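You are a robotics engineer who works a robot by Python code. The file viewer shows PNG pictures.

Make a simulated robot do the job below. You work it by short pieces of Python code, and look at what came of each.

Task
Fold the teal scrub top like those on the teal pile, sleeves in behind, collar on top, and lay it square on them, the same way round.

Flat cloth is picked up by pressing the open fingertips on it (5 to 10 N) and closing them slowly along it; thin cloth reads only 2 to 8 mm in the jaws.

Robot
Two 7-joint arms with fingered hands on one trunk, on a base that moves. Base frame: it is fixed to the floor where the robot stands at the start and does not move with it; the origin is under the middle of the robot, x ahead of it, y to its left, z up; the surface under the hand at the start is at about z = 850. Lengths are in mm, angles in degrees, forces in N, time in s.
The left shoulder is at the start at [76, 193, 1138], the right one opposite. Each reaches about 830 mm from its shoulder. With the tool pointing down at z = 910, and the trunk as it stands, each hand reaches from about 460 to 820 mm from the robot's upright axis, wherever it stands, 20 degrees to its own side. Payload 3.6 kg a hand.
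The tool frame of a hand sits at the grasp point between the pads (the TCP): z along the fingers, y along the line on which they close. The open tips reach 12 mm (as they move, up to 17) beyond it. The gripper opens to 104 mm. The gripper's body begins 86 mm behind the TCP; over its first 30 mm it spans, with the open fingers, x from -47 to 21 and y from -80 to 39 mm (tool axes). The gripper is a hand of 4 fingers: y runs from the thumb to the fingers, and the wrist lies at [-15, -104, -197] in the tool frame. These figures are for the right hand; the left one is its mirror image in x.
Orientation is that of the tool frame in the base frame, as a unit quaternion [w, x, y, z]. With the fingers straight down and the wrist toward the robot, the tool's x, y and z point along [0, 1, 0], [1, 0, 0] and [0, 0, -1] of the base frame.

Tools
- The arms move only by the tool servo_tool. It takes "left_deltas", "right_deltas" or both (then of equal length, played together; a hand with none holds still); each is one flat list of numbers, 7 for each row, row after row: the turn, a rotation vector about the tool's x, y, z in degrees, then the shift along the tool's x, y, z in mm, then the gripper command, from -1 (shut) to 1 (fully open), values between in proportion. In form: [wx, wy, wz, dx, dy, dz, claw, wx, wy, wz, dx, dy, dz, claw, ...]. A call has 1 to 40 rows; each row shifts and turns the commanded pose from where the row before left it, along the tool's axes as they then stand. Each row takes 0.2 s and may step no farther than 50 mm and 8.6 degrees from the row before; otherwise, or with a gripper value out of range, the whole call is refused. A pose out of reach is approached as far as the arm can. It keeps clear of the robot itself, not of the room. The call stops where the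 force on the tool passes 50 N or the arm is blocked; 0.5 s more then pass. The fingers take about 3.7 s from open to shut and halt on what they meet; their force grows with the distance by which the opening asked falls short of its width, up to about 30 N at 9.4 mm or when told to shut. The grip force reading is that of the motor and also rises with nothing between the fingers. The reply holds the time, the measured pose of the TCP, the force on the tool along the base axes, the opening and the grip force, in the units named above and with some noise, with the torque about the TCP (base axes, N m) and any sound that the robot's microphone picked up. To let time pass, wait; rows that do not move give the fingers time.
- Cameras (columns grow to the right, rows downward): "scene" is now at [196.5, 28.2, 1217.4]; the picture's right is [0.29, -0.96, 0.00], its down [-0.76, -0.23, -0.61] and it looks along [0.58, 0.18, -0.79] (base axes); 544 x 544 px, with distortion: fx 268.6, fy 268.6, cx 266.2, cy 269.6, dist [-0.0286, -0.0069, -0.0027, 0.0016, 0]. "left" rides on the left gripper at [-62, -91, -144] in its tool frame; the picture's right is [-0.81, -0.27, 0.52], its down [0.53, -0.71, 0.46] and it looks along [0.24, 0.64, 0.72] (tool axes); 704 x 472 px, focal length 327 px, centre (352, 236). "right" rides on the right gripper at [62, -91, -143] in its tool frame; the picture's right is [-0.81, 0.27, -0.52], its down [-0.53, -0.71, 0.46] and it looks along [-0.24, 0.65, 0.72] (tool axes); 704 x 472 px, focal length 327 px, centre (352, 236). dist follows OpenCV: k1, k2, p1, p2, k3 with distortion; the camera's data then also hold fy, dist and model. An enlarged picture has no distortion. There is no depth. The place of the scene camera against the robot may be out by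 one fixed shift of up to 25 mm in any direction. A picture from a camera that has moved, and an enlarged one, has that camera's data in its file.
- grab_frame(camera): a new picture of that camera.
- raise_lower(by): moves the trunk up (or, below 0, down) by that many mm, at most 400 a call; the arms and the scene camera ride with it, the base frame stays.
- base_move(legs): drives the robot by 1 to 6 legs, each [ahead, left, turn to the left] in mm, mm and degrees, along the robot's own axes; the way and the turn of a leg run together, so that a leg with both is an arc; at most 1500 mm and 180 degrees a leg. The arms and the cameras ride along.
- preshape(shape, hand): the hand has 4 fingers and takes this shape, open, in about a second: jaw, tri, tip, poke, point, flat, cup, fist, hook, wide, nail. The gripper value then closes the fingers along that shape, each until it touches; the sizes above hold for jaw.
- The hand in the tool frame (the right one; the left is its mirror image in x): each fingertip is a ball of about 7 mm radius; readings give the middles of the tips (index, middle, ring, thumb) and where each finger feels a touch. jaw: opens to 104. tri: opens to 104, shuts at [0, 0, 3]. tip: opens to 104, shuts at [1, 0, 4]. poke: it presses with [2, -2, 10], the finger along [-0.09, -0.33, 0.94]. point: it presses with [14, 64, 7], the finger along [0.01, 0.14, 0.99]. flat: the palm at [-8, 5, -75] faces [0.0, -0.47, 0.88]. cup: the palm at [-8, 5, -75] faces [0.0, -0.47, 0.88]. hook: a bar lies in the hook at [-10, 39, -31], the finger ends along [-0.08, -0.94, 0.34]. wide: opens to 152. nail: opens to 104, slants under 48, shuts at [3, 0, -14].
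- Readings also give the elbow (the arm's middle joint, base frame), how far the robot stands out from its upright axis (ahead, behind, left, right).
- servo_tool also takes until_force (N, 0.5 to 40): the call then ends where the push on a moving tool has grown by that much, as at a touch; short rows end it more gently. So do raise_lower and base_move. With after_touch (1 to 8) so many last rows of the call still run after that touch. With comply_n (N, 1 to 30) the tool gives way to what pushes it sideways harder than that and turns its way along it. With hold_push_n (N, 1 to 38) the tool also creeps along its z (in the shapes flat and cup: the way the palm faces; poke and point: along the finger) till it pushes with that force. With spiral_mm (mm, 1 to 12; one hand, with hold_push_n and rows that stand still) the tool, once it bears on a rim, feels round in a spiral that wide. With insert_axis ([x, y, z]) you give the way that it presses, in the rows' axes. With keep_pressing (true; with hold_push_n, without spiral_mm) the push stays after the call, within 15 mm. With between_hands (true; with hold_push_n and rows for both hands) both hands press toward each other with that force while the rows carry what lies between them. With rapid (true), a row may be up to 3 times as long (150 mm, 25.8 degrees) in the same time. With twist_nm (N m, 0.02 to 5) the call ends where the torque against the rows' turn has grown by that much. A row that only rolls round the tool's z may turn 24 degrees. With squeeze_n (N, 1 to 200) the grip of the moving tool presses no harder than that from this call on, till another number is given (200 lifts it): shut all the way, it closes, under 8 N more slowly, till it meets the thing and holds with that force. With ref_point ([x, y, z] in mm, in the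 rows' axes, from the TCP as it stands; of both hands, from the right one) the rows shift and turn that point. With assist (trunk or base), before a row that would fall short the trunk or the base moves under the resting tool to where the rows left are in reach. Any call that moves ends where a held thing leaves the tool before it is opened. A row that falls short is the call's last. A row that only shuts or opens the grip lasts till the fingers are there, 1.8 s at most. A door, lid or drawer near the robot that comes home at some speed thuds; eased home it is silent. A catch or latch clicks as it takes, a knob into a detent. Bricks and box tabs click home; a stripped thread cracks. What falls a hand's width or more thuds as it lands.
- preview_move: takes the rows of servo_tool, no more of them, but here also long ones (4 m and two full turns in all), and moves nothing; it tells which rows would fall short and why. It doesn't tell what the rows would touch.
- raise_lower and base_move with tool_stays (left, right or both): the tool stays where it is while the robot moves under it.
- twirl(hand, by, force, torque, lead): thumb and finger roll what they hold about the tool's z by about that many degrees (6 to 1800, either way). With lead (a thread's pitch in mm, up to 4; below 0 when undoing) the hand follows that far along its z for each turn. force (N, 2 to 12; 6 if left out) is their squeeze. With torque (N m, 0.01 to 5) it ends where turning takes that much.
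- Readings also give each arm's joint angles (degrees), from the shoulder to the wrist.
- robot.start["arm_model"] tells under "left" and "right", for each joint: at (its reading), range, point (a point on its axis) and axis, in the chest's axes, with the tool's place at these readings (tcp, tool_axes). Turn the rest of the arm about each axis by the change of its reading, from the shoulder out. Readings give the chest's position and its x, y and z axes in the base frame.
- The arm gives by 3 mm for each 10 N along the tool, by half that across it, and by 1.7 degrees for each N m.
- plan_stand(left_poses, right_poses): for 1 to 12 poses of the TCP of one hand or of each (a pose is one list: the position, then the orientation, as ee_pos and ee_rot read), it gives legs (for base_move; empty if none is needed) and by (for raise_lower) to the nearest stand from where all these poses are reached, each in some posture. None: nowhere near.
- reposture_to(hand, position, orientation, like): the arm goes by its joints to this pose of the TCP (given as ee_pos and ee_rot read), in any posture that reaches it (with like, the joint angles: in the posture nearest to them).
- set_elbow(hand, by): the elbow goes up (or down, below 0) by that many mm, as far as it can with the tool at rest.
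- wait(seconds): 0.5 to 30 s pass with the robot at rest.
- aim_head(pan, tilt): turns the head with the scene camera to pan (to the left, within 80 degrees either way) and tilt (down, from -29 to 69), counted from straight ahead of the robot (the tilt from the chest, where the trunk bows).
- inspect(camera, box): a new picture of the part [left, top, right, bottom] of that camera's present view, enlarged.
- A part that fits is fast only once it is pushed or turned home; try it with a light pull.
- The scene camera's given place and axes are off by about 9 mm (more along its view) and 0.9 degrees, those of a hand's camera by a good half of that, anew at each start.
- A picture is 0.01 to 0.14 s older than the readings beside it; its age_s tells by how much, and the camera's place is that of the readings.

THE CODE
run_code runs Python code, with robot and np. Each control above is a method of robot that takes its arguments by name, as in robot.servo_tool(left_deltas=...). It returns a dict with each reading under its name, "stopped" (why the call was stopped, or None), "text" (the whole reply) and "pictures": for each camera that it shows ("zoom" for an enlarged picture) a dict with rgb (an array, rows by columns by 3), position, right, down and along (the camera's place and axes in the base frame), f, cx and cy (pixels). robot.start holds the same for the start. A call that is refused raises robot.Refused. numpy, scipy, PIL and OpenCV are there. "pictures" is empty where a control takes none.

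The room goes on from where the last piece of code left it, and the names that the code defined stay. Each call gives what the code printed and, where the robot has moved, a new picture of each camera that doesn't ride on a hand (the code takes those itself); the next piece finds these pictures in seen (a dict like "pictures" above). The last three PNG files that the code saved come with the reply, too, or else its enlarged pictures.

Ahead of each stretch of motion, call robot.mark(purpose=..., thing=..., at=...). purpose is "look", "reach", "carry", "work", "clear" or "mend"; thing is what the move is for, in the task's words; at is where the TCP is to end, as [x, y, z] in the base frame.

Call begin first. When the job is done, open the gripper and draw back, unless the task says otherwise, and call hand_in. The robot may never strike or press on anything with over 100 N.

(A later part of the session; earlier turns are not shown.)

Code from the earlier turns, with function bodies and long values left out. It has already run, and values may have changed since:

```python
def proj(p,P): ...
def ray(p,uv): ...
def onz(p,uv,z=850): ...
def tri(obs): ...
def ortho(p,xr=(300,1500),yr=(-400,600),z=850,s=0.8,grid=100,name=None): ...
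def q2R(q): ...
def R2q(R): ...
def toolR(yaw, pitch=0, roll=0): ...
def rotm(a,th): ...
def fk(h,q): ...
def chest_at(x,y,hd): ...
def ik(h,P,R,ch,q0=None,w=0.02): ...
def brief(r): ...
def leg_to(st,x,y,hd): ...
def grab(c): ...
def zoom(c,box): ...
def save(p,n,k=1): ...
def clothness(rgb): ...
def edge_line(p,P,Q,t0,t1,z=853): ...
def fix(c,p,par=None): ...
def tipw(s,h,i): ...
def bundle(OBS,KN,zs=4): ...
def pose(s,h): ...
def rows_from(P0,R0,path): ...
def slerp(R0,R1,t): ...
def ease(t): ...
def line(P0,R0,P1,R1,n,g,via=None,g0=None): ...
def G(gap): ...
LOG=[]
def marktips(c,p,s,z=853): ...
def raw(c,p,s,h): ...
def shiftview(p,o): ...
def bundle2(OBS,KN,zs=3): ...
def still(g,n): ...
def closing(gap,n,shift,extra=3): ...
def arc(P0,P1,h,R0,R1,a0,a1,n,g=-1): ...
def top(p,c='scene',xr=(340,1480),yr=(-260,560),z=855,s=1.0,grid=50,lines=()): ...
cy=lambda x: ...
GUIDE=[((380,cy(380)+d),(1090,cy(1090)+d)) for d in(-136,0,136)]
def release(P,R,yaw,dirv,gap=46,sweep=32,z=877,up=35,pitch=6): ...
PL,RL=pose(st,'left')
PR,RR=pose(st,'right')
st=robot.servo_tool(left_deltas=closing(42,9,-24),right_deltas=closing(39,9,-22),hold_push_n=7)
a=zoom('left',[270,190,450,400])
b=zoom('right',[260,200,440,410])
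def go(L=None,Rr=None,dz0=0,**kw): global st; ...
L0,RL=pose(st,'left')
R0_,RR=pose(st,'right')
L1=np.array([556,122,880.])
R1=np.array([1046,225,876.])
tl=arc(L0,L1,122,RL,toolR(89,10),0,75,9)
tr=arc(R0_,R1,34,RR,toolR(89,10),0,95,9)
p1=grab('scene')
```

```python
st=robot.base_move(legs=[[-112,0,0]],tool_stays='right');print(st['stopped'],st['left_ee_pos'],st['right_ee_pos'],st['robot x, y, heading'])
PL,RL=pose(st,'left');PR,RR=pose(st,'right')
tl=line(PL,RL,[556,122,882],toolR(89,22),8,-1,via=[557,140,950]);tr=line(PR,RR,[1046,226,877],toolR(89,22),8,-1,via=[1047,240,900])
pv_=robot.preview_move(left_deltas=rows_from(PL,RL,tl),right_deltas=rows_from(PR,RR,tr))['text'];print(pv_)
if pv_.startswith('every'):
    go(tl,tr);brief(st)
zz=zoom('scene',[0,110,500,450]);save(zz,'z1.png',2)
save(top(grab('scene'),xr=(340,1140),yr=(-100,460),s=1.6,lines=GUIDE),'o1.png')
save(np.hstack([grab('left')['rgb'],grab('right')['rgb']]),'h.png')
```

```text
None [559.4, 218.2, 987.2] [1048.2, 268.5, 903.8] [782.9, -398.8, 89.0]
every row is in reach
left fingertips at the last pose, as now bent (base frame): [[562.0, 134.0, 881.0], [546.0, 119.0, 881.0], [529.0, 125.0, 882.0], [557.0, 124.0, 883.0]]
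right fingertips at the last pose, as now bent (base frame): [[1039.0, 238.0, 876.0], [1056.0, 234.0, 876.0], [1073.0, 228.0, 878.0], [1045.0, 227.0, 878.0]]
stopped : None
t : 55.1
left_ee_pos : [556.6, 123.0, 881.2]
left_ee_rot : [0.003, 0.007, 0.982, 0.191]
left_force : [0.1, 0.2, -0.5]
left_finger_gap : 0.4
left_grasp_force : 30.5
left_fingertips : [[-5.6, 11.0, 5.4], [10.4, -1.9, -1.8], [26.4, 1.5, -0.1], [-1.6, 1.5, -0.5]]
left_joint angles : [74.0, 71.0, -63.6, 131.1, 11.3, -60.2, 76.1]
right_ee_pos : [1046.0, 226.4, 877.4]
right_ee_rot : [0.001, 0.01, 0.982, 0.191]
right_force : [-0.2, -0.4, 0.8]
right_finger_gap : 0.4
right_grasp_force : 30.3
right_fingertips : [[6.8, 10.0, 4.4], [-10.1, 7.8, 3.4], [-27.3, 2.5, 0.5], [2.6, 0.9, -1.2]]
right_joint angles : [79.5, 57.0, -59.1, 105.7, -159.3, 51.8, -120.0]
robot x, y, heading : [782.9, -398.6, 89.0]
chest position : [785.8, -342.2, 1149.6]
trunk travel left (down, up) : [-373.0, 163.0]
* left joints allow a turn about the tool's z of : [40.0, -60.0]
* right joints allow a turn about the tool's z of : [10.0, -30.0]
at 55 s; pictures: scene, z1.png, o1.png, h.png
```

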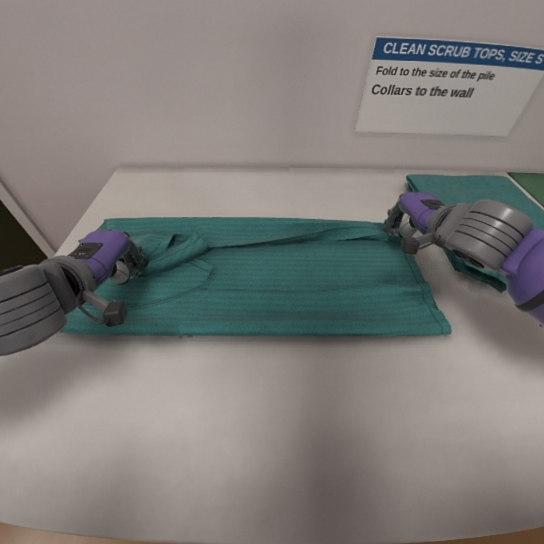

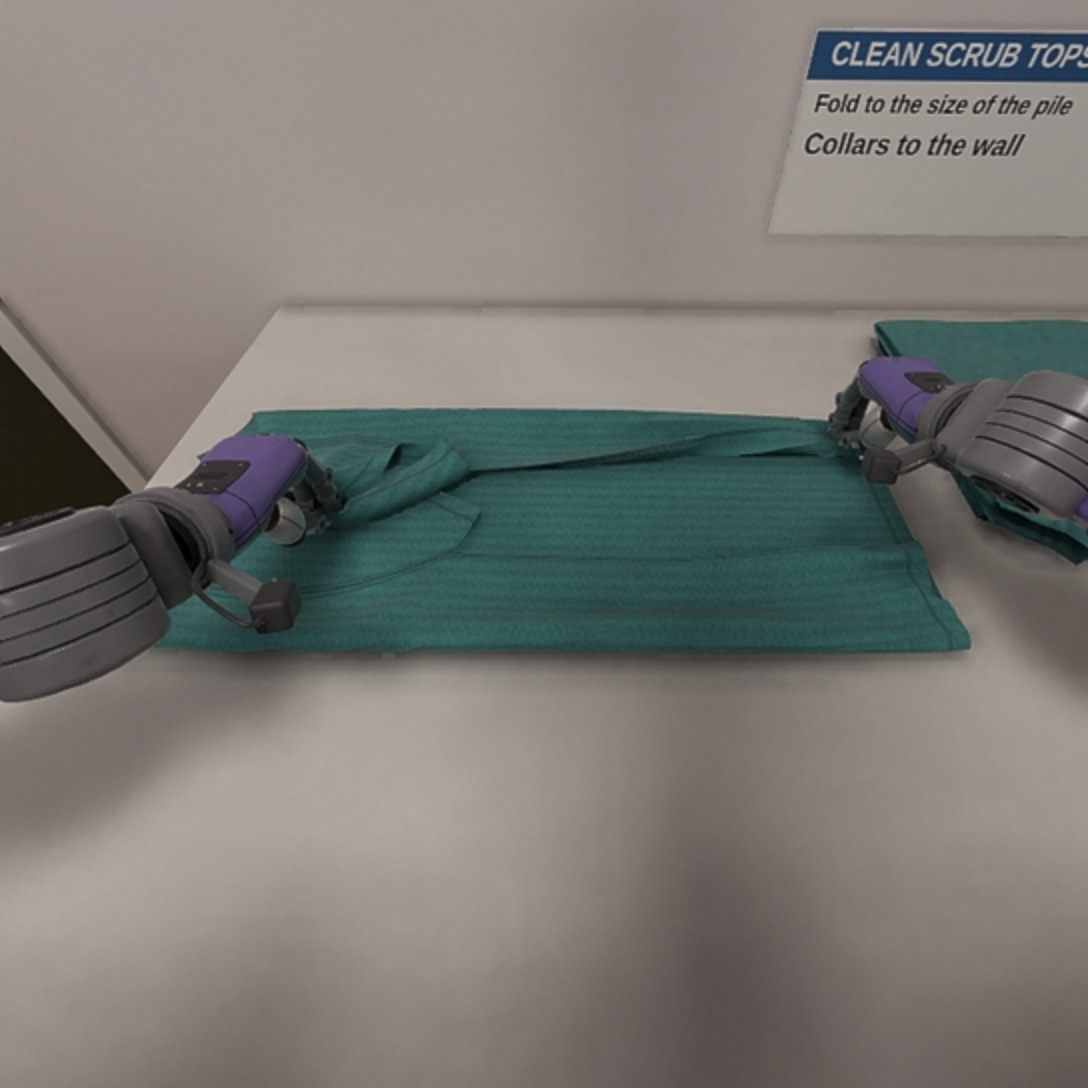

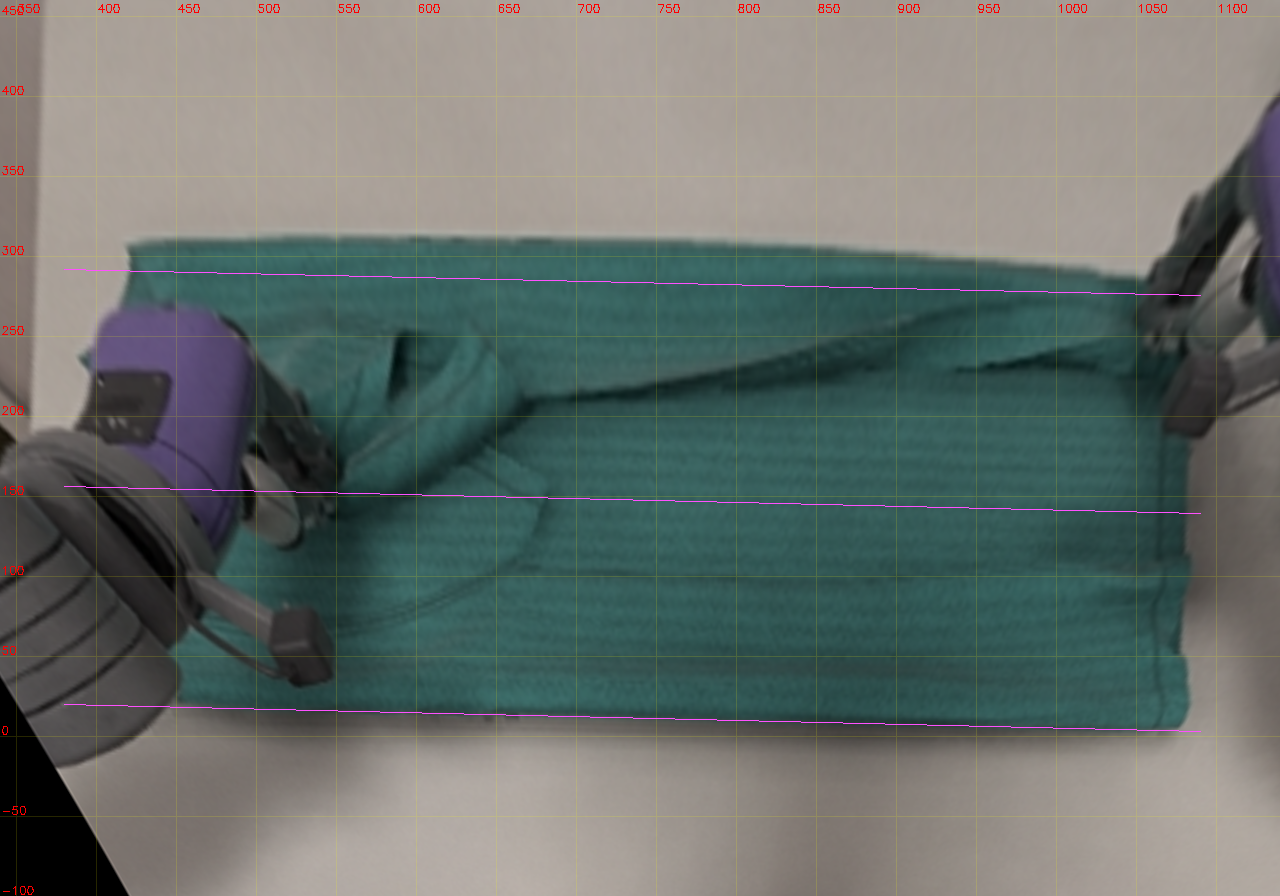

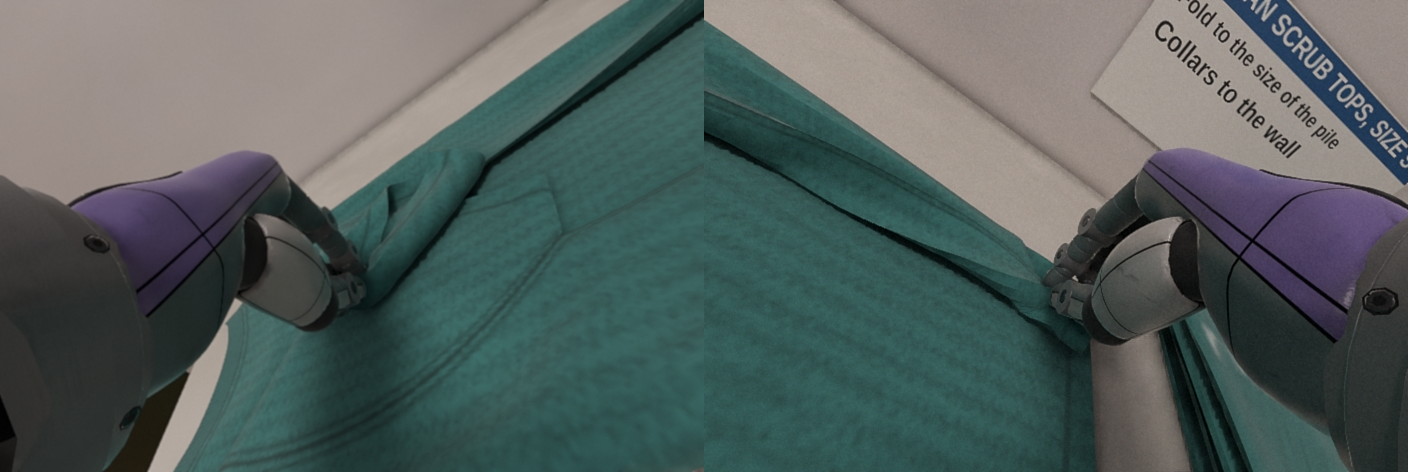

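```python
PL,RL=pose(st,'left');PR,RR=pose(st,'right')
tl=line(PL,RL,[553,88,881],toolR(89,16),4,-1);tr=line(PR,RR,[1047,217,877],toolR(89,22),4,-1)
go(tl,tr);print(st['stopped'],st['left_ee_pos'],st['right_ee_pos'],st['left_force'],st['right_force'])
save(top(grab('scene'),xr=(340,1140),yr=(-100,460),s=1.6,z=861,lines=GUIDE),'o1.png')
a=zoom('scene',[100,195,230,325]);b=zoom('scene',[320,180,450,310])
save(np.hstack([a['rgb'],b['rgb']]),'z2.png')
```

```text
None [552.4, 87.4, 880.9] [1046.6, 217.7, 876.3] [0.1, 0.6, -0.3] [-0.1, -0.3, 0.3]
at 57 s; pictures: scene, o1.png, z2.png
```

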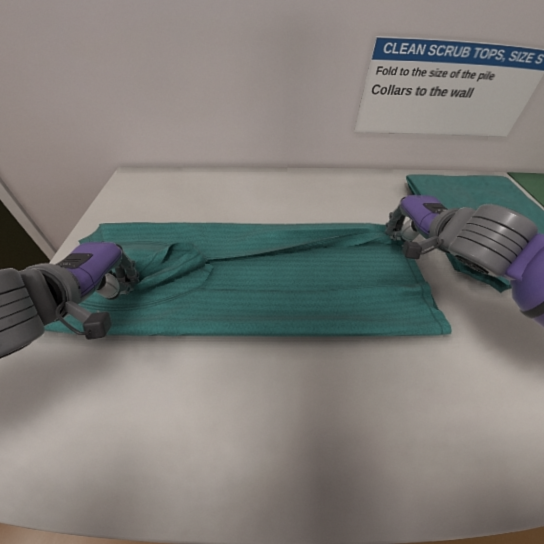

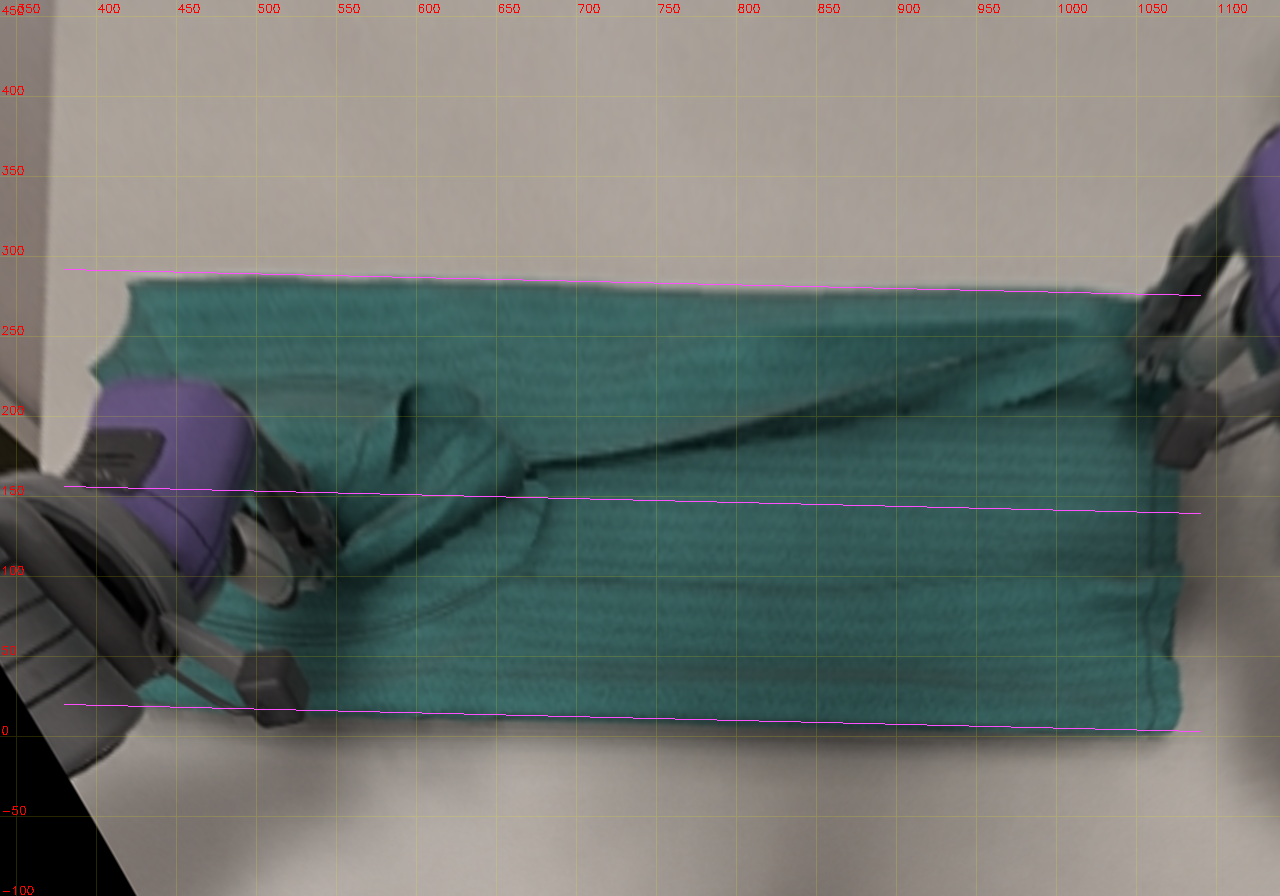

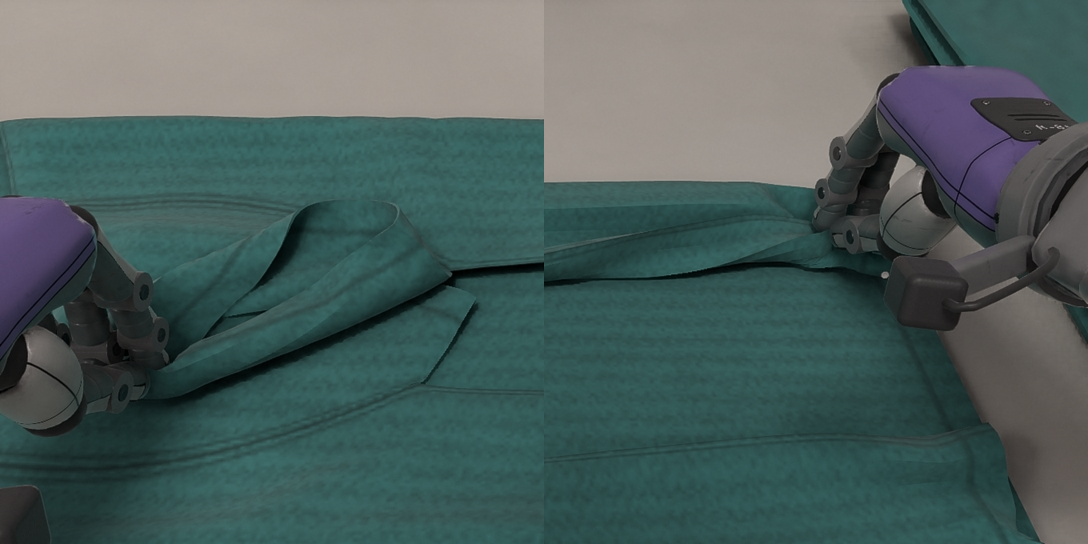

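```python
robot.mark(purpose='clear',thing='far flap of the teal scrub top',at=[555,25,915])
PL,RL=pose(st,'left');PR,RR=pose(st,'right')
def release2(P,R,yaw,dirv,gap=42,sweep=32,z=877,up=35,pitch=0,n1=7,n2=7):
    d=np.r_[dirv,0.];d/=np.linalg.norm(d);P1=P+d*gap/2;P1[2]=z
    out=[(P+(P1-P)*i/n1,slerp(R,toolR(yaw,0),i/n1),G(gap*min(1,(i+0.5)/n1))) for i in range(1,n1+1)]
    P2=P1+d*sweep;k=n2-3
    out+=[(P1+(P2-P1)*i/k,toolR(yaw,pitch*i/n2),G(gap)) for i in range(1,k+1)]
    out+=[(P2+d*a+[0,0,up*b],toolR(yaw,pitch*(k+j+1)/n2),G(gap)) for j,(a,b) in enumerate(((7,0.2),(11,0.6),(12,1)))]
    return out
tl=release2(PL,RL,89,[0.15,-1],gap=40,sweep=30,z=879,pitch=-14);tr=release2(PR,RR,89,[0,-1],gap=40,sweep=36,z=875,pitch=-6)
pv_=robot.preview_move(left_deltas=rows_from(PL,RL,tl),right_deltas=rows_from(PR,RR,tr))['text'];print(pv_)
if pv_.startswith('every'):
    go(tl,tr);brief(st)
zz=zoom('scene',[0,110,500,450]);save(zz,'z1.png',2)
save(top(grab('scene'),xr=(340,1140),yr=(-100,460),s=1.6,z=860,lines=GUIDE),'o1.png')
save(np.hstack([grab('left')['rgb'],grab('right')['rgb']]),'h.png')
```

```text
every row is in reach
left fingertips at the last pose, as now bent (base frame): [[568.0, 35.0, 907.0], [552.0, 24.0, 917.0], [535.0, 28.0, 914.0], [564.0, 28.0, 915.0]]
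right fingertips at the last pose, as now bent (base frame): [[1041.0, 159.0, 904.0], [1058.0, 155.0, 905.0], [1075.0, 151.0, 910.0], [1046.0, 150.0, 911.0]]
stopped : None
t : 60.5
left_ee_pos : [561.7, 26.3, 914.8]
left_ee_rot : [0.001, 0.009, 0.993, -0.121]
left_force : [-0.4, -0.2, -0.8]
left_finger_gap : 39.2
left_grasp_force : 0.2
left_fingertips : [[-5.7, 27.6, 3.9], [11.0, 27.0, 3.6], [28.5, 27.7, 0.1], [-0.3, -28.3, 2.8]]
left_joint angles : [91.7, 69.7, -59.8, 131.9, 65.4, -86.4, 58.4]
right_ee_pos : [1047.7, 148.8, 910.0]
right_ee_rot : [0.0, 0.007, 0.999, -0.05]
right_force : [0.2, 0.0, -0.1]
right_finger_gap : 39.6
right_grasp_force : 0.1
right_fingertips : [[5.5, 27.5, 3.8], [-10.7, 27.0, 3.8], [-26.8, 27.5, 0.0], [-0.4, -28.6, 3.0]]
right_joint angles : [93.1, 58.7, -59.4, 107.6, -122.8, 77.8, -135.7]
robot x, y, heading : [782.9, -398.6, 89.0]
chest position : [785.9, -342.3, 1149.9]
trunk travel left (down, up) : [-373.0, 163.0]
* left joints allow a turn about the tool's z of : [220.0, -130.0]
* right joints allow a turn about the tool's z of : [160.0, -20.0]
at 61 s; pictures: scene, z1.png, o1.png, h.png
```

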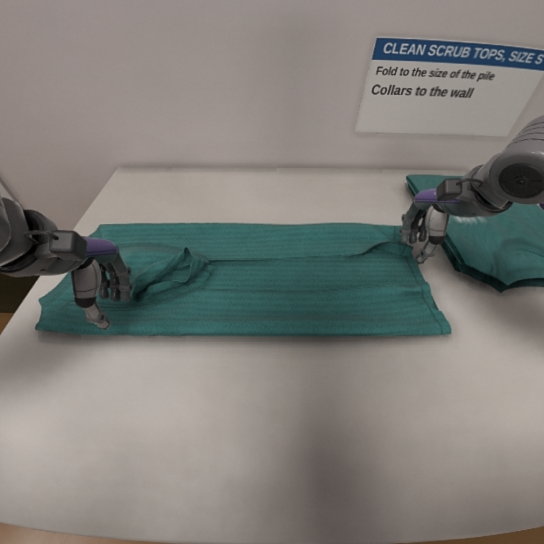

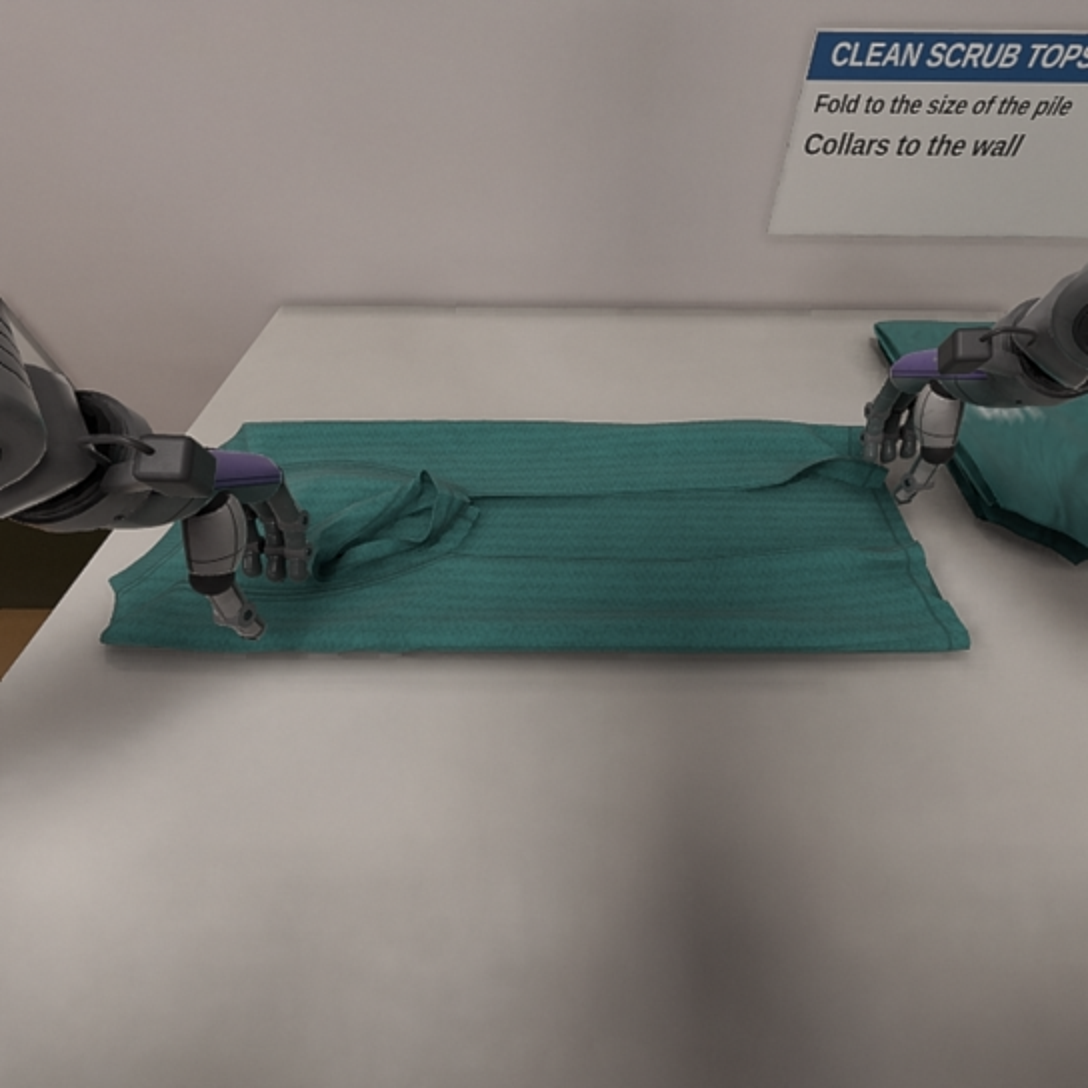

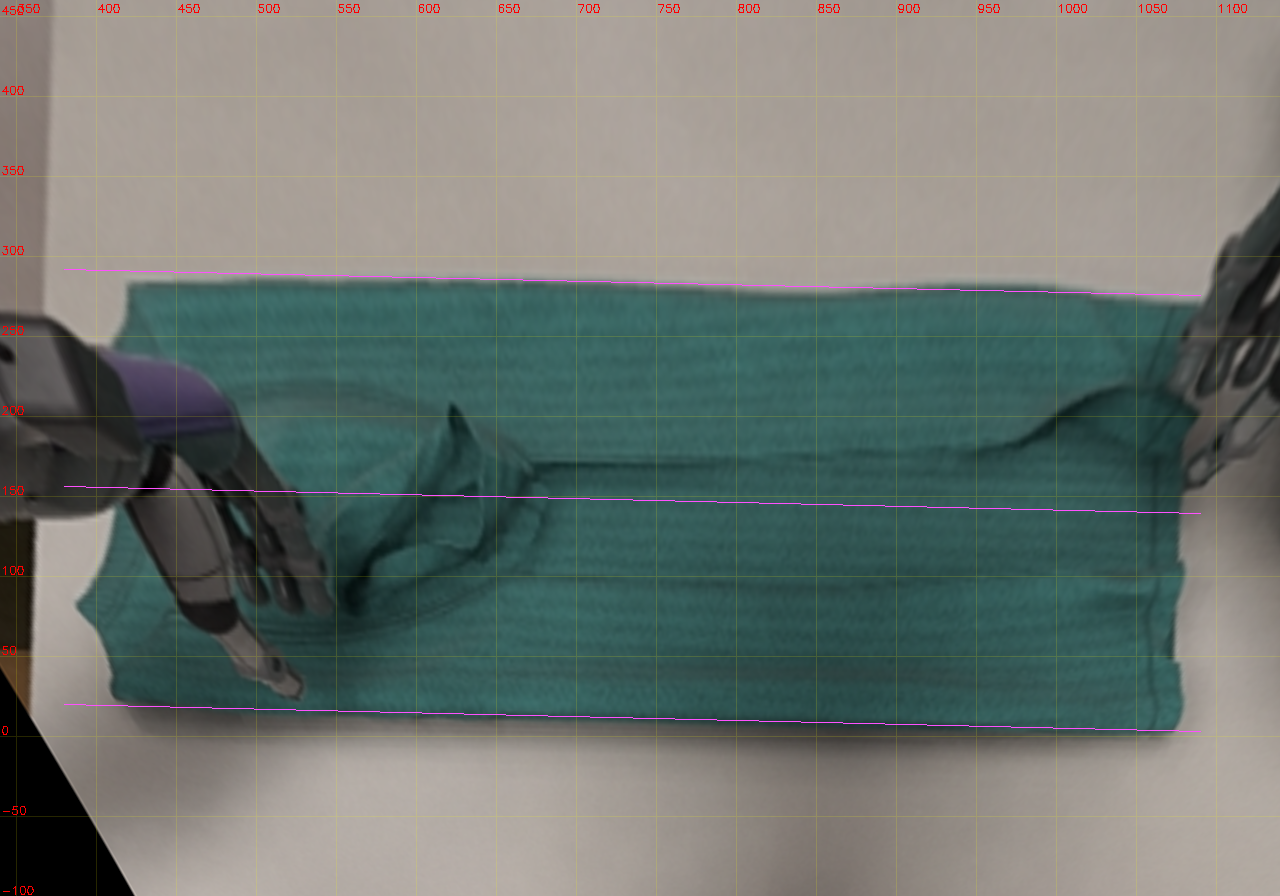

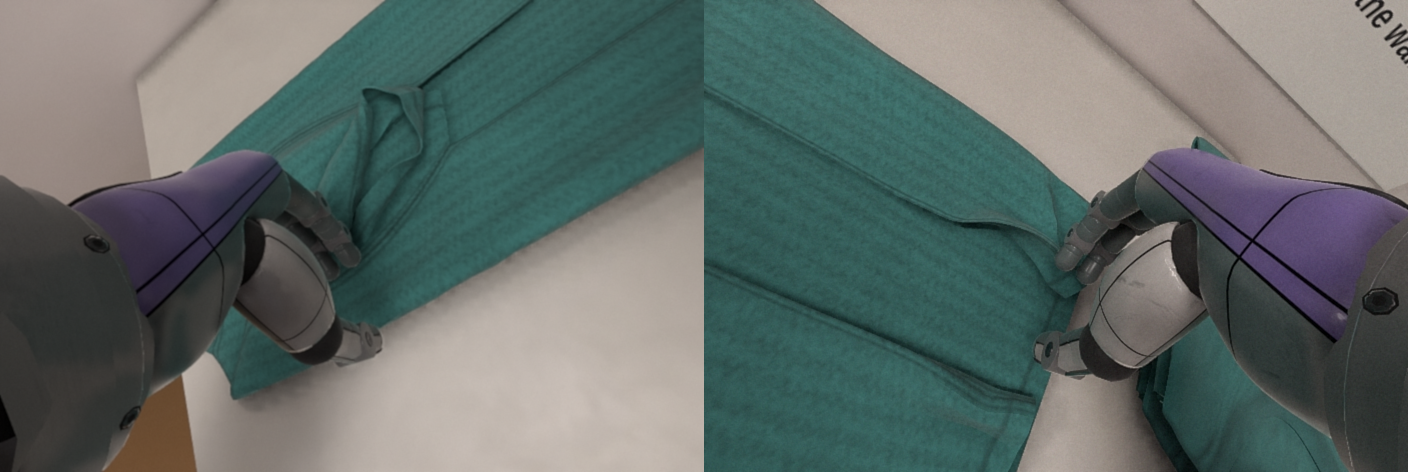

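```python
a=zoom('scene',[110,220,230,340]);b=zoom('scene',[340,195,460,315])
save(np.hstack([a['rgb'],b['rgb']]),'z2.png',1.5)
a2=zoom('left',[290,60,500,290]);b2=zoom('right',[220,150,420,350])
save(np.hstack([a2['rgb'],b2['rgb']]),'z1.png',1.3)
```

```text
at 61 s; pictures: z2.png, z1.png
```

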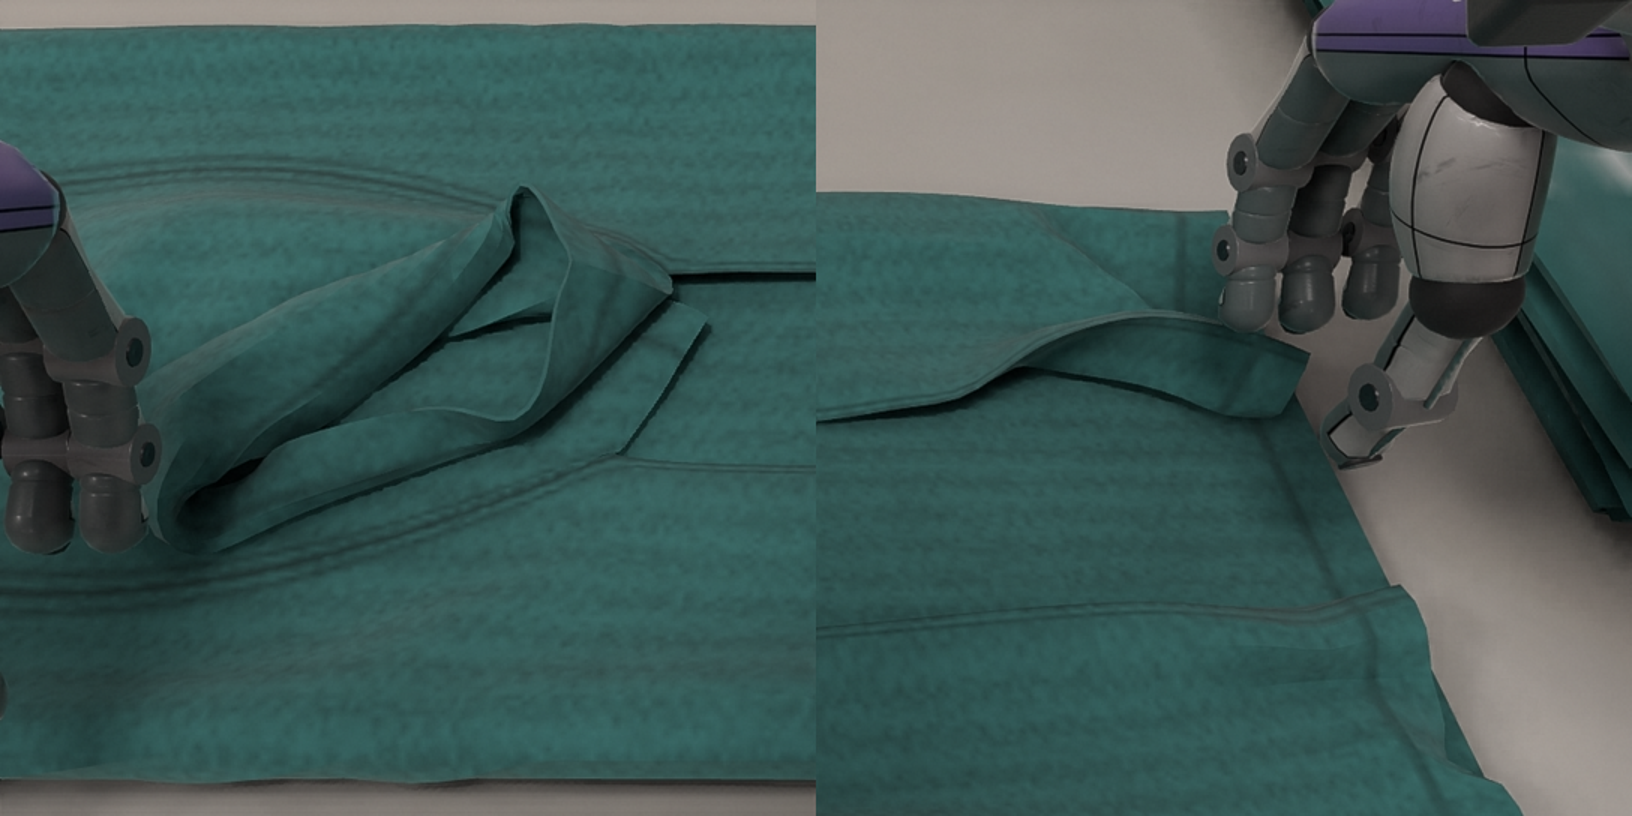

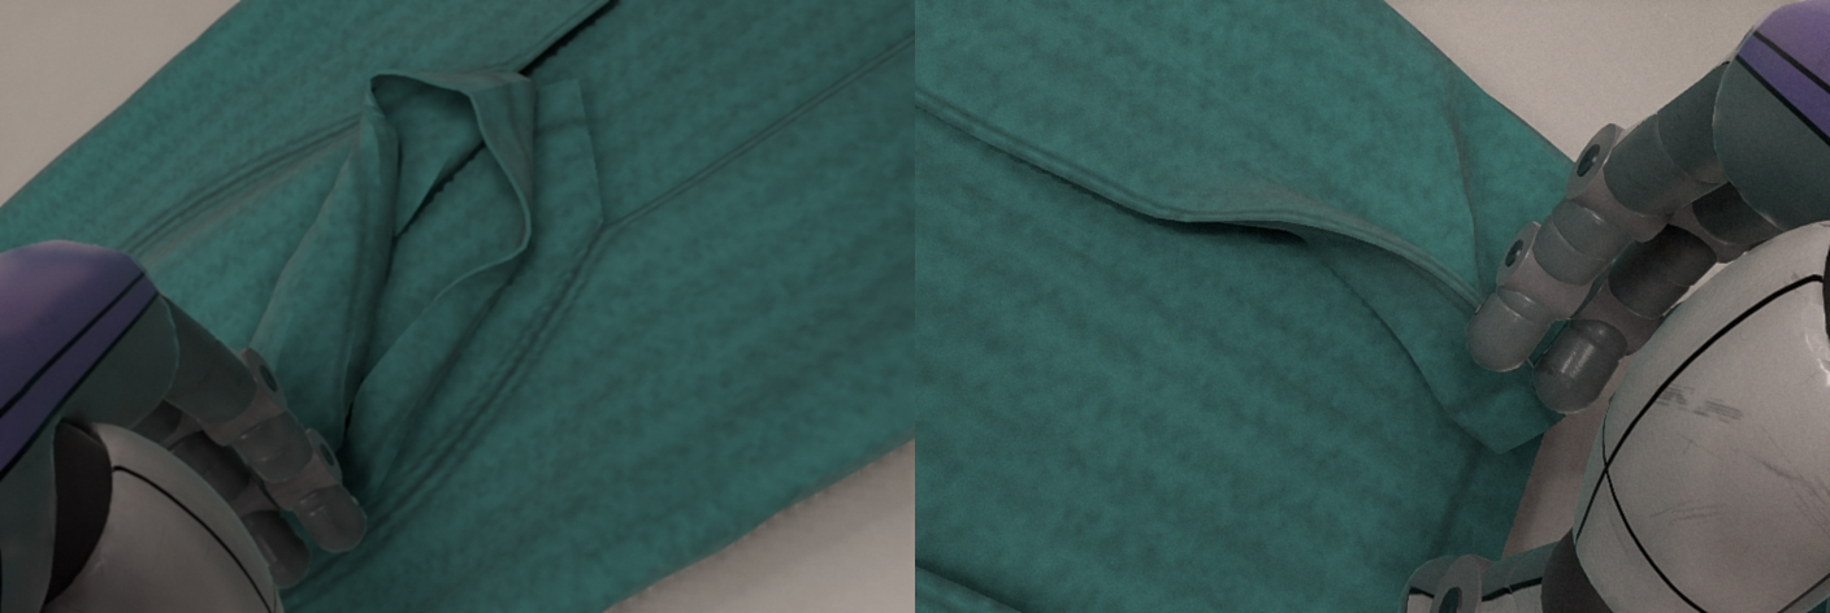

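```python
A=fix('scene',a);B=fix('scene',b);A2=fix('left',a2);B2=fix('right',b2)
for nm,u,v in [('peak',(523,188),(373,78)),('ridge',(570,258),(472,95)),('low',(528,420),(527,255)),('armpit',(672,275),(522,72)),('near cuff corner',(710,322),(580,82)),('near armpit',(620,455),(604,228))]:
    X,res=tri([(A,np.array(u)/1.5),(A2,np.array(v)/1.3)]);print(nm,np.round(X,1),res)
for nm,u,v in [('arch',(1150-816,315),(1400-915,250)),('arch foot',(975-816,392),(1185-915,220)),('corner',(1283-816,415),(1500-915,453)),('n',(1020-816,367),(1305-915,238))]:
    X,res=tri([(B,np.array(u)/1.5),(B2,np.array(v)/1.3)]);print(nm,np.round(X,1),res)
```

```text
peak [634.8 176.5 888. ] [array([ 0. , -0.3]), array([0.2, 0.3])]
ridge [653.2 144.7 891.8] [array([-0. ,  1.2]), array([-0.7, -1.2])]
low [642.3 109.  866.3] [array([-0.9,  2.9]), array([-0.9, -3.2])]
armpit [673.5 167.  861.6] [array([0. , 0.2]), array([-0.1, -0.2])]
near cuff corner [685.2 153.4 856.9] [array([ 0.1, -0.8]), array([0.4, 0.8])]
near armpit [664.7 108.5 853.1] [array([0., 0.]), array([-0., -0.])]
arch [1019.9  183.9  895.7] [array([-4.2, -5.4]), array([ 0.1, 11.3])]
arch foot [980.6 185.8 861.3] [array([-1.7, -2.4]), array([-0.1,  4.8])]
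corner [1070.6  176.2  860.1] [array([-5.4, -2.7]), array([3.3, 7.8])]
n [1005.8  207.8  848.4] [array([0.2, 0.2]), array([-0. , -0.3])]
at 61 s; pictures: none, as the robot has not moved
```

```python
def segd(a,b,c,d):
    t=np.linspace(0,1,12)[:,None];A=a+(b-a)*t;B=c+(d-c)*t
    return np.min(np.linalg.norm(A[:,None]-B[None],axis=-1))
def caps(h,q,ch):
    p,R,pts=fk(h,q);W=lambda x:ch[1]@x+ch[0];sx=1 if h=='right' else -1
    cam=p+R@np.array([62*sx,-91,-143]);kn=p+R@np.array([-10*sx,0,-80])
    return [(W(pts[1]),W(pts[3]),60),(W(pts[3]),W(pts[5]),58),(W(pts[5]),W(kn),48),(W(kn),W(p),35),(W(cam),W(cam),28)]
def clear(ql,qr,ch):
    A=caps('left',ql,ch);B=caps('right',qr,ch)
    return min(segd(a[0],a[1],b[0],b[1])-a[2]-b[2] for a in A for b in B)
def chk(name,base,PLs,RLs,PRs,RRs,ql,qr):
    ch=chest_at(*base)
    ql,e1,r1,el=ik('left',PLs,RLs,ch,ql,w=0.05);qr,e2,r2,er=ik('right',PRs,RRs,ch,qr,w=0.05)
    print(f'{name:14s}',base,'L',np.round(ql).astype(int),round(e1),np.round(el).astype(int),'R',np.round(qr).astype(int),round(e2),np.round(er).astype(int),'clr',round(clear(ql,qr,ch)))
    return ql,qr
ql=np.array(st['left_joint angles']);qr=np.array([93,58,-59,107,57,-78,44.])
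ql,qr=chk('now',(783,-399,89),st['left_ee_pos'],toolR(89,-14),st['right_ee_pos'],toolR(89,-6),ql,qr)
for b in((560,-380,90),(600,-340,90),(600,-380,105)):
    ql1,qr1=chk('T pick',b,[440,42,863],toolR(0),[448,255,863],toolR(180),ql,qr)
    chk('T up',b,[600,39,945],toolR(0),[606,252,945],toolR(180),ql1,qr1)
for b in((880,-380,90),(930,-380,90),(950,-380,105),(1000,-380,105)):
    ql2,qr2=chk('T end',b,[1025,29,882],toolR(0,-20),[1026,242,882],toolR(180,20),ql1,qr1)
    chk('T sweep',b,[1095,29,882],toolR(0,0),[1096,242,882],toolR(180,0),ql2,qr2)
for b in((1050,-400,140),(1000,-400,135),(950,-400,130),(930,-380,120)):
    ql3,qr3=chk('C pick',b,[785,40,870],toolR(180),[790,250,870],toolR(180),ql,qr)
    chk('C lift',b,[900,40,1230],toolR(180),[905,250,1230],toolR(180),ql3,qr3)
for b in((1180,-360,90),(1230,-360,90),(1150,-360,80)):
    ql4,qr4=chk('C start',b,[1190,120,1220],toolR(89,20),[1400,115,1220],toolR(89,20),ql3,qr3)
    chk('C end',b,[1197,400,905],toolR(89),[1407,395,905],toolR(89),ql4,qr4)
```

```text
now            (783, -399, 89) L [ 92  70 -60 133  66 -87  59] 0 [ 310 -190 1088] R [ 93  59 -59 108  58 -79  44] 0 [1235 -161 1067] clr 265
T pick         (560, -380, 90) L [ 79  54 -53 116  93 -71 -40] 0 [ 128 -140 1017] R [108 -14 -47  14  77 -73 -72] 4 [ 655   -8 1092] clr 102
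T up           (560, -380, 90) L [ 95  28 -59 113  84 -78 -12] 0 [ 244  -35 1029] R [104  12 -43  49  81 -92 -61] 0 [ 798    1 1071] clr 82
T pick         (600, -340, 90) L [ 74  66 -52 124  98 -67 -43] 0 [ 131 -147 1045] R [101 -10 -55  37  78 -72 -55] 0 [ 715   30 1054] clr 107
T up           (600, -340, 90) L [ 94  37 -59 125  86 -77  -9] 0 [ 238  -20 1032] R [100  15 -49  66  85 -88 -48] 0 [ 854   33 1051] clr 106
T pick         (600, -380, 105) L [ 85  36 -56 102  92 -81 -49] 0 [ 178 -177  995] R [ 99  12 -53  48  80 -73 -50] 0 [ 728   40 1039] clr 107
T up           (600, -380, 105) L [ 96  13 -61 103  86 -83 -24] 0 [ 273  -89 1024] R [ 98  35 -46  70  89 -87 -48] 0 [ 857   33 1054] clr 106
T end          (880, -380, 90) L [ 98  -1 -71  91  68 -91  -6] 0 [ 721  -11 1026] R [ 93  25 -37  42 100 -90 -84] 0 [1187  -32 1026] clr 46
T sweep        (880, -380, 90) L [ 90  -2 -67  91  64 -74  -9] 0 [724 -27 992] R [ 99  29 -45  45  89 -94 -80] 0 [1206  -31 1053] clr 41
T end          (930, -380, 90) L [ 96   8 -69 100  69 -93  -6] 0 [ 724  -13 1017] R [ 92  22 -38  47  99 -86 -78] 0 [1221  -31 1016] clr 67
T sweep        (930, -380, 90) L [ 88   7 -65  99  66 -76 -10] 0 [728 -30 982] R [ 98  26 -46  51  89 -91 -74] 0 [1241  -27 1044] clr 58
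T end          (950, -380, 105) L [ 99  -7 -74  88  71 -90 -16] 0 [ 734  -60 1031] R [ 77  44 -29  69 105 -80 -70] 0 [1265  -20  993] clr 91
T sweep        (950, -380, 105) L [ 90  -8 -70  88  70 -75 -20] 0 [741 -76 994] R [ 83  49 -36  71  93 -88 -64] 0 [1284  -15 1025] clr 78
T end          (1000, -380, 105) L [ 98   1 -72  95  73 -92 -17] 0 [ 739  -67 1025] R [ 78  39 -32  71 101 -77 -65] 0 [1293  -11  988] clr 104
T sweep        (1000, -380, 105) L [ 89   0 -68  95  72 -77 -21] 0 [748 -84 987] R [ 85  45 -39  73  91 -86 -59] 0 [1312   -4 1021] clr 95
C pick         (1050, -400, 140) L [ 107  -19  -89   69   45 -112  121] 0 [ 736 -220 1072] R [ 86  53 -46  72  86 -66 -34] 0 [1127   95 1039] clr 30
C lift         (1050, -400, 140) L [ 167  -20  -82   62  100 -111  118] 36 [ 806 -272 1346] R [ 136   52  -45   55   86 -112  -31] 0 [1117  102 1213] clr 93
C pick         (1000, -400, 135) L [ 112  -19  -95   73   57 -112  133] 0 [ 698 -191 1094] R [ 85  53 -45  74  87 -68 -36] 0 [1119   85 1036] clr 30
C lift         (1000, -400, 135) L [ 167  -20  -81   63  102 -112  124] 37 [ 768 -251 1347] R [ 137   52  -48   55   91 -112  -33] 0 [1109   93 1216] clr 93
C pick         (950, -400, 130) L [ 116  -20  -99   75   66 -112  142] 0 [ 672 -162 1109] R [ 85  52 -45  76  88 -70 -39] 0 [1108   73 1033] clr 30
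C lift         (950, -400, 130) L [ 167  -20  -81   64  105 -112  130] 39 [ 732 -232 1347] R [ 139   52  -52   53   95 -112  -37] 0 [1098   81 1222] clr 92
C pick         (930, -380, 120) L [ 120   -9 -102   89   76 -112  157] 0 [ 639 -107 1129] R [ 90  41 -49  75  85 -71 -39] 0 [1107   72 1025] clr 30
C lift         (930, -380, 120) L [ 167  -17  -87   66  111 -112  137] 34 [ 726 -178 1350] R [ 135   40  -46   53   93 -112  -37] 0 [1100   83 1221] clr 57
C start        (1180, -360, 90) L [154  23 -78 113  71 -99  85] 0 [ 889  -38 1308] R [ 119   52  -33  125   65 -112   52] 0 [1608  -76 1158] clr 30
C end          (1180, -360, 90) L [116 -12 -86  13  66 -53  31] 4 [1081   16 1118] R [104  23 -54  46  47 -64  18] 0 [1473    7 1070] clr 32
C start        (1230, -360, 90) L [153  33 -77 118  72 -98  81] 0 [ 893  -51 1293] R [ 127   47  -44  125   65 -112   61] 0 [1636  -58 1187] clr 30
C end          (1230, -360, 90) L [116   0 -87  29  66 -56  35] 0 [1066   29 1116] R [107  20 -63  47  50 -63  26] 0 [1506   14 1079] clr 30
C start        (1150, -360, 80) L [ 156   28  -80  116   72 -105   90] 0 [ 893    1 1308] R [ 118   43  -34  118   61 -107   45] 0 [1591 -113 1150] clr 30
C end          (1150, -360, 80) L [118   8 -92  40  63 -59  49] 0 [1012   61 1121] R [113   1 -49  13  49 -53   0] 5 [1391   -6 1115] clr 30
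at 61 s; pictures: none, as the robot has not moved
```

```python
robot.mark(purpose='work',thing='smooth the far sleeve of the teal scrub top',at=[708,84,884])
PL,RL=pose(st,'left');PR,RR=pose(st,'right')
Rs=toolR(103,-12)
tl=line(PL,RL,[603,214,893],Rs,7,G(30),via=[545,190,945])
for i,(u,z) in enumerate([(0.12,886),(0.26,883),(0.42,882.5),(0.58,882),(0.74,881),(0.88,881),(1.0,884)]):
    tl.append((np.r_[np.array([603,214])+u*np.array([105,-130]),z],Rs,G(30)))
tl+=line(tl[-1][0],Rs,[700,50,925],toolR(90,-8),4,G(40),via=[722,66,895])
tr=line(PR,RR,[1010,130,990],toolR(95),len(tl),G(40),via=[1045,145,970])
pv_=robot.preview_move(left_deltas=rows_from(PL,RL,tl),right_deltas=rows_from(PR,RR,tr))['text'];print(pv_)
if pv_.startswith('every'):
    go(tl,tr);brief(st)
a=zoom('scene',[110,215,240,345]);save(a,'z2.png',1.5)
save(top(grab('scene'),xr=(340,1140),yr=(-100,460),s=1.6,z=860,lines=GUIDE),'o1.png')
save(np.hstack([grab('left')['rgb'],grab('right')['rgb']]),'h.png')
```

```text
every row is in reach
left fingertips at the last pose, as now bent (base frame): [[706.0, 76.0, 916.0], [689.0, 76.0, 916.0], [672.0, 78.0, 920.0], [700.0, 22.0, 925.0]]
right fingertips at the last pose, as now bent (base frame): [[1002.0, 157.0, 986.0], [1019.0, 158.0, 986.0], [1035.0, 161.0, 990.0], [1013.0, 102.0, 987.0]]
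stopped : None
t : 64.9
left_ee_pos : [700.4, 49.8, 923.7]
left_ee_rot : [-0.001, -0.001, 0.998, -0.068]
left_force : [-0.5, -0.3, -0.3]
left_finger_gap : 38.4
left_grasp_force : 0.1
left_fingertips : [[-5.7, 27.6, 3.9], [11.0, 27.0, 3.6], [28.5, 27.7, 0.1], [-0.3, -28.3, 2.8]]
left_joint angles : [97.5, 41.1, -66.4, 129.6, 52.0, -102.3, 77.1]
right_ee_pos : [1010.5, 130.8, 990.5]
right_ee_rot : [0.001, -0.044, 0.999, -0.001]
right_force : [0.3, -0.2, -0.2]
right_finger_gap : 39.6
right_grasp_force : 0.1
right_fingertips : [[5.5, 27.5, 3.8], [-10.7, 27.0, 3.8], [-26.8, 27.5, 0.0], [-0.4, -28.6, 3.0]]
right_joint angles : [99.7, 58.7, -55.4, 116.9, -119.0, 84.1, -134.8]
robot x, y, heading : [782.9, -398.6, 89.0]
chest position : [785.9, -342.4, 1150.1]
trunk travel left (down, up) : [-373.0, 163.0]
* left joints allow a turn about the tool's z of : [240.0, -120.0]
* right joints allow a turn about the tool's z of : [320.0, -30.0]
at 65 s; pictures: scene, z2.png, o1.png, h.png
```

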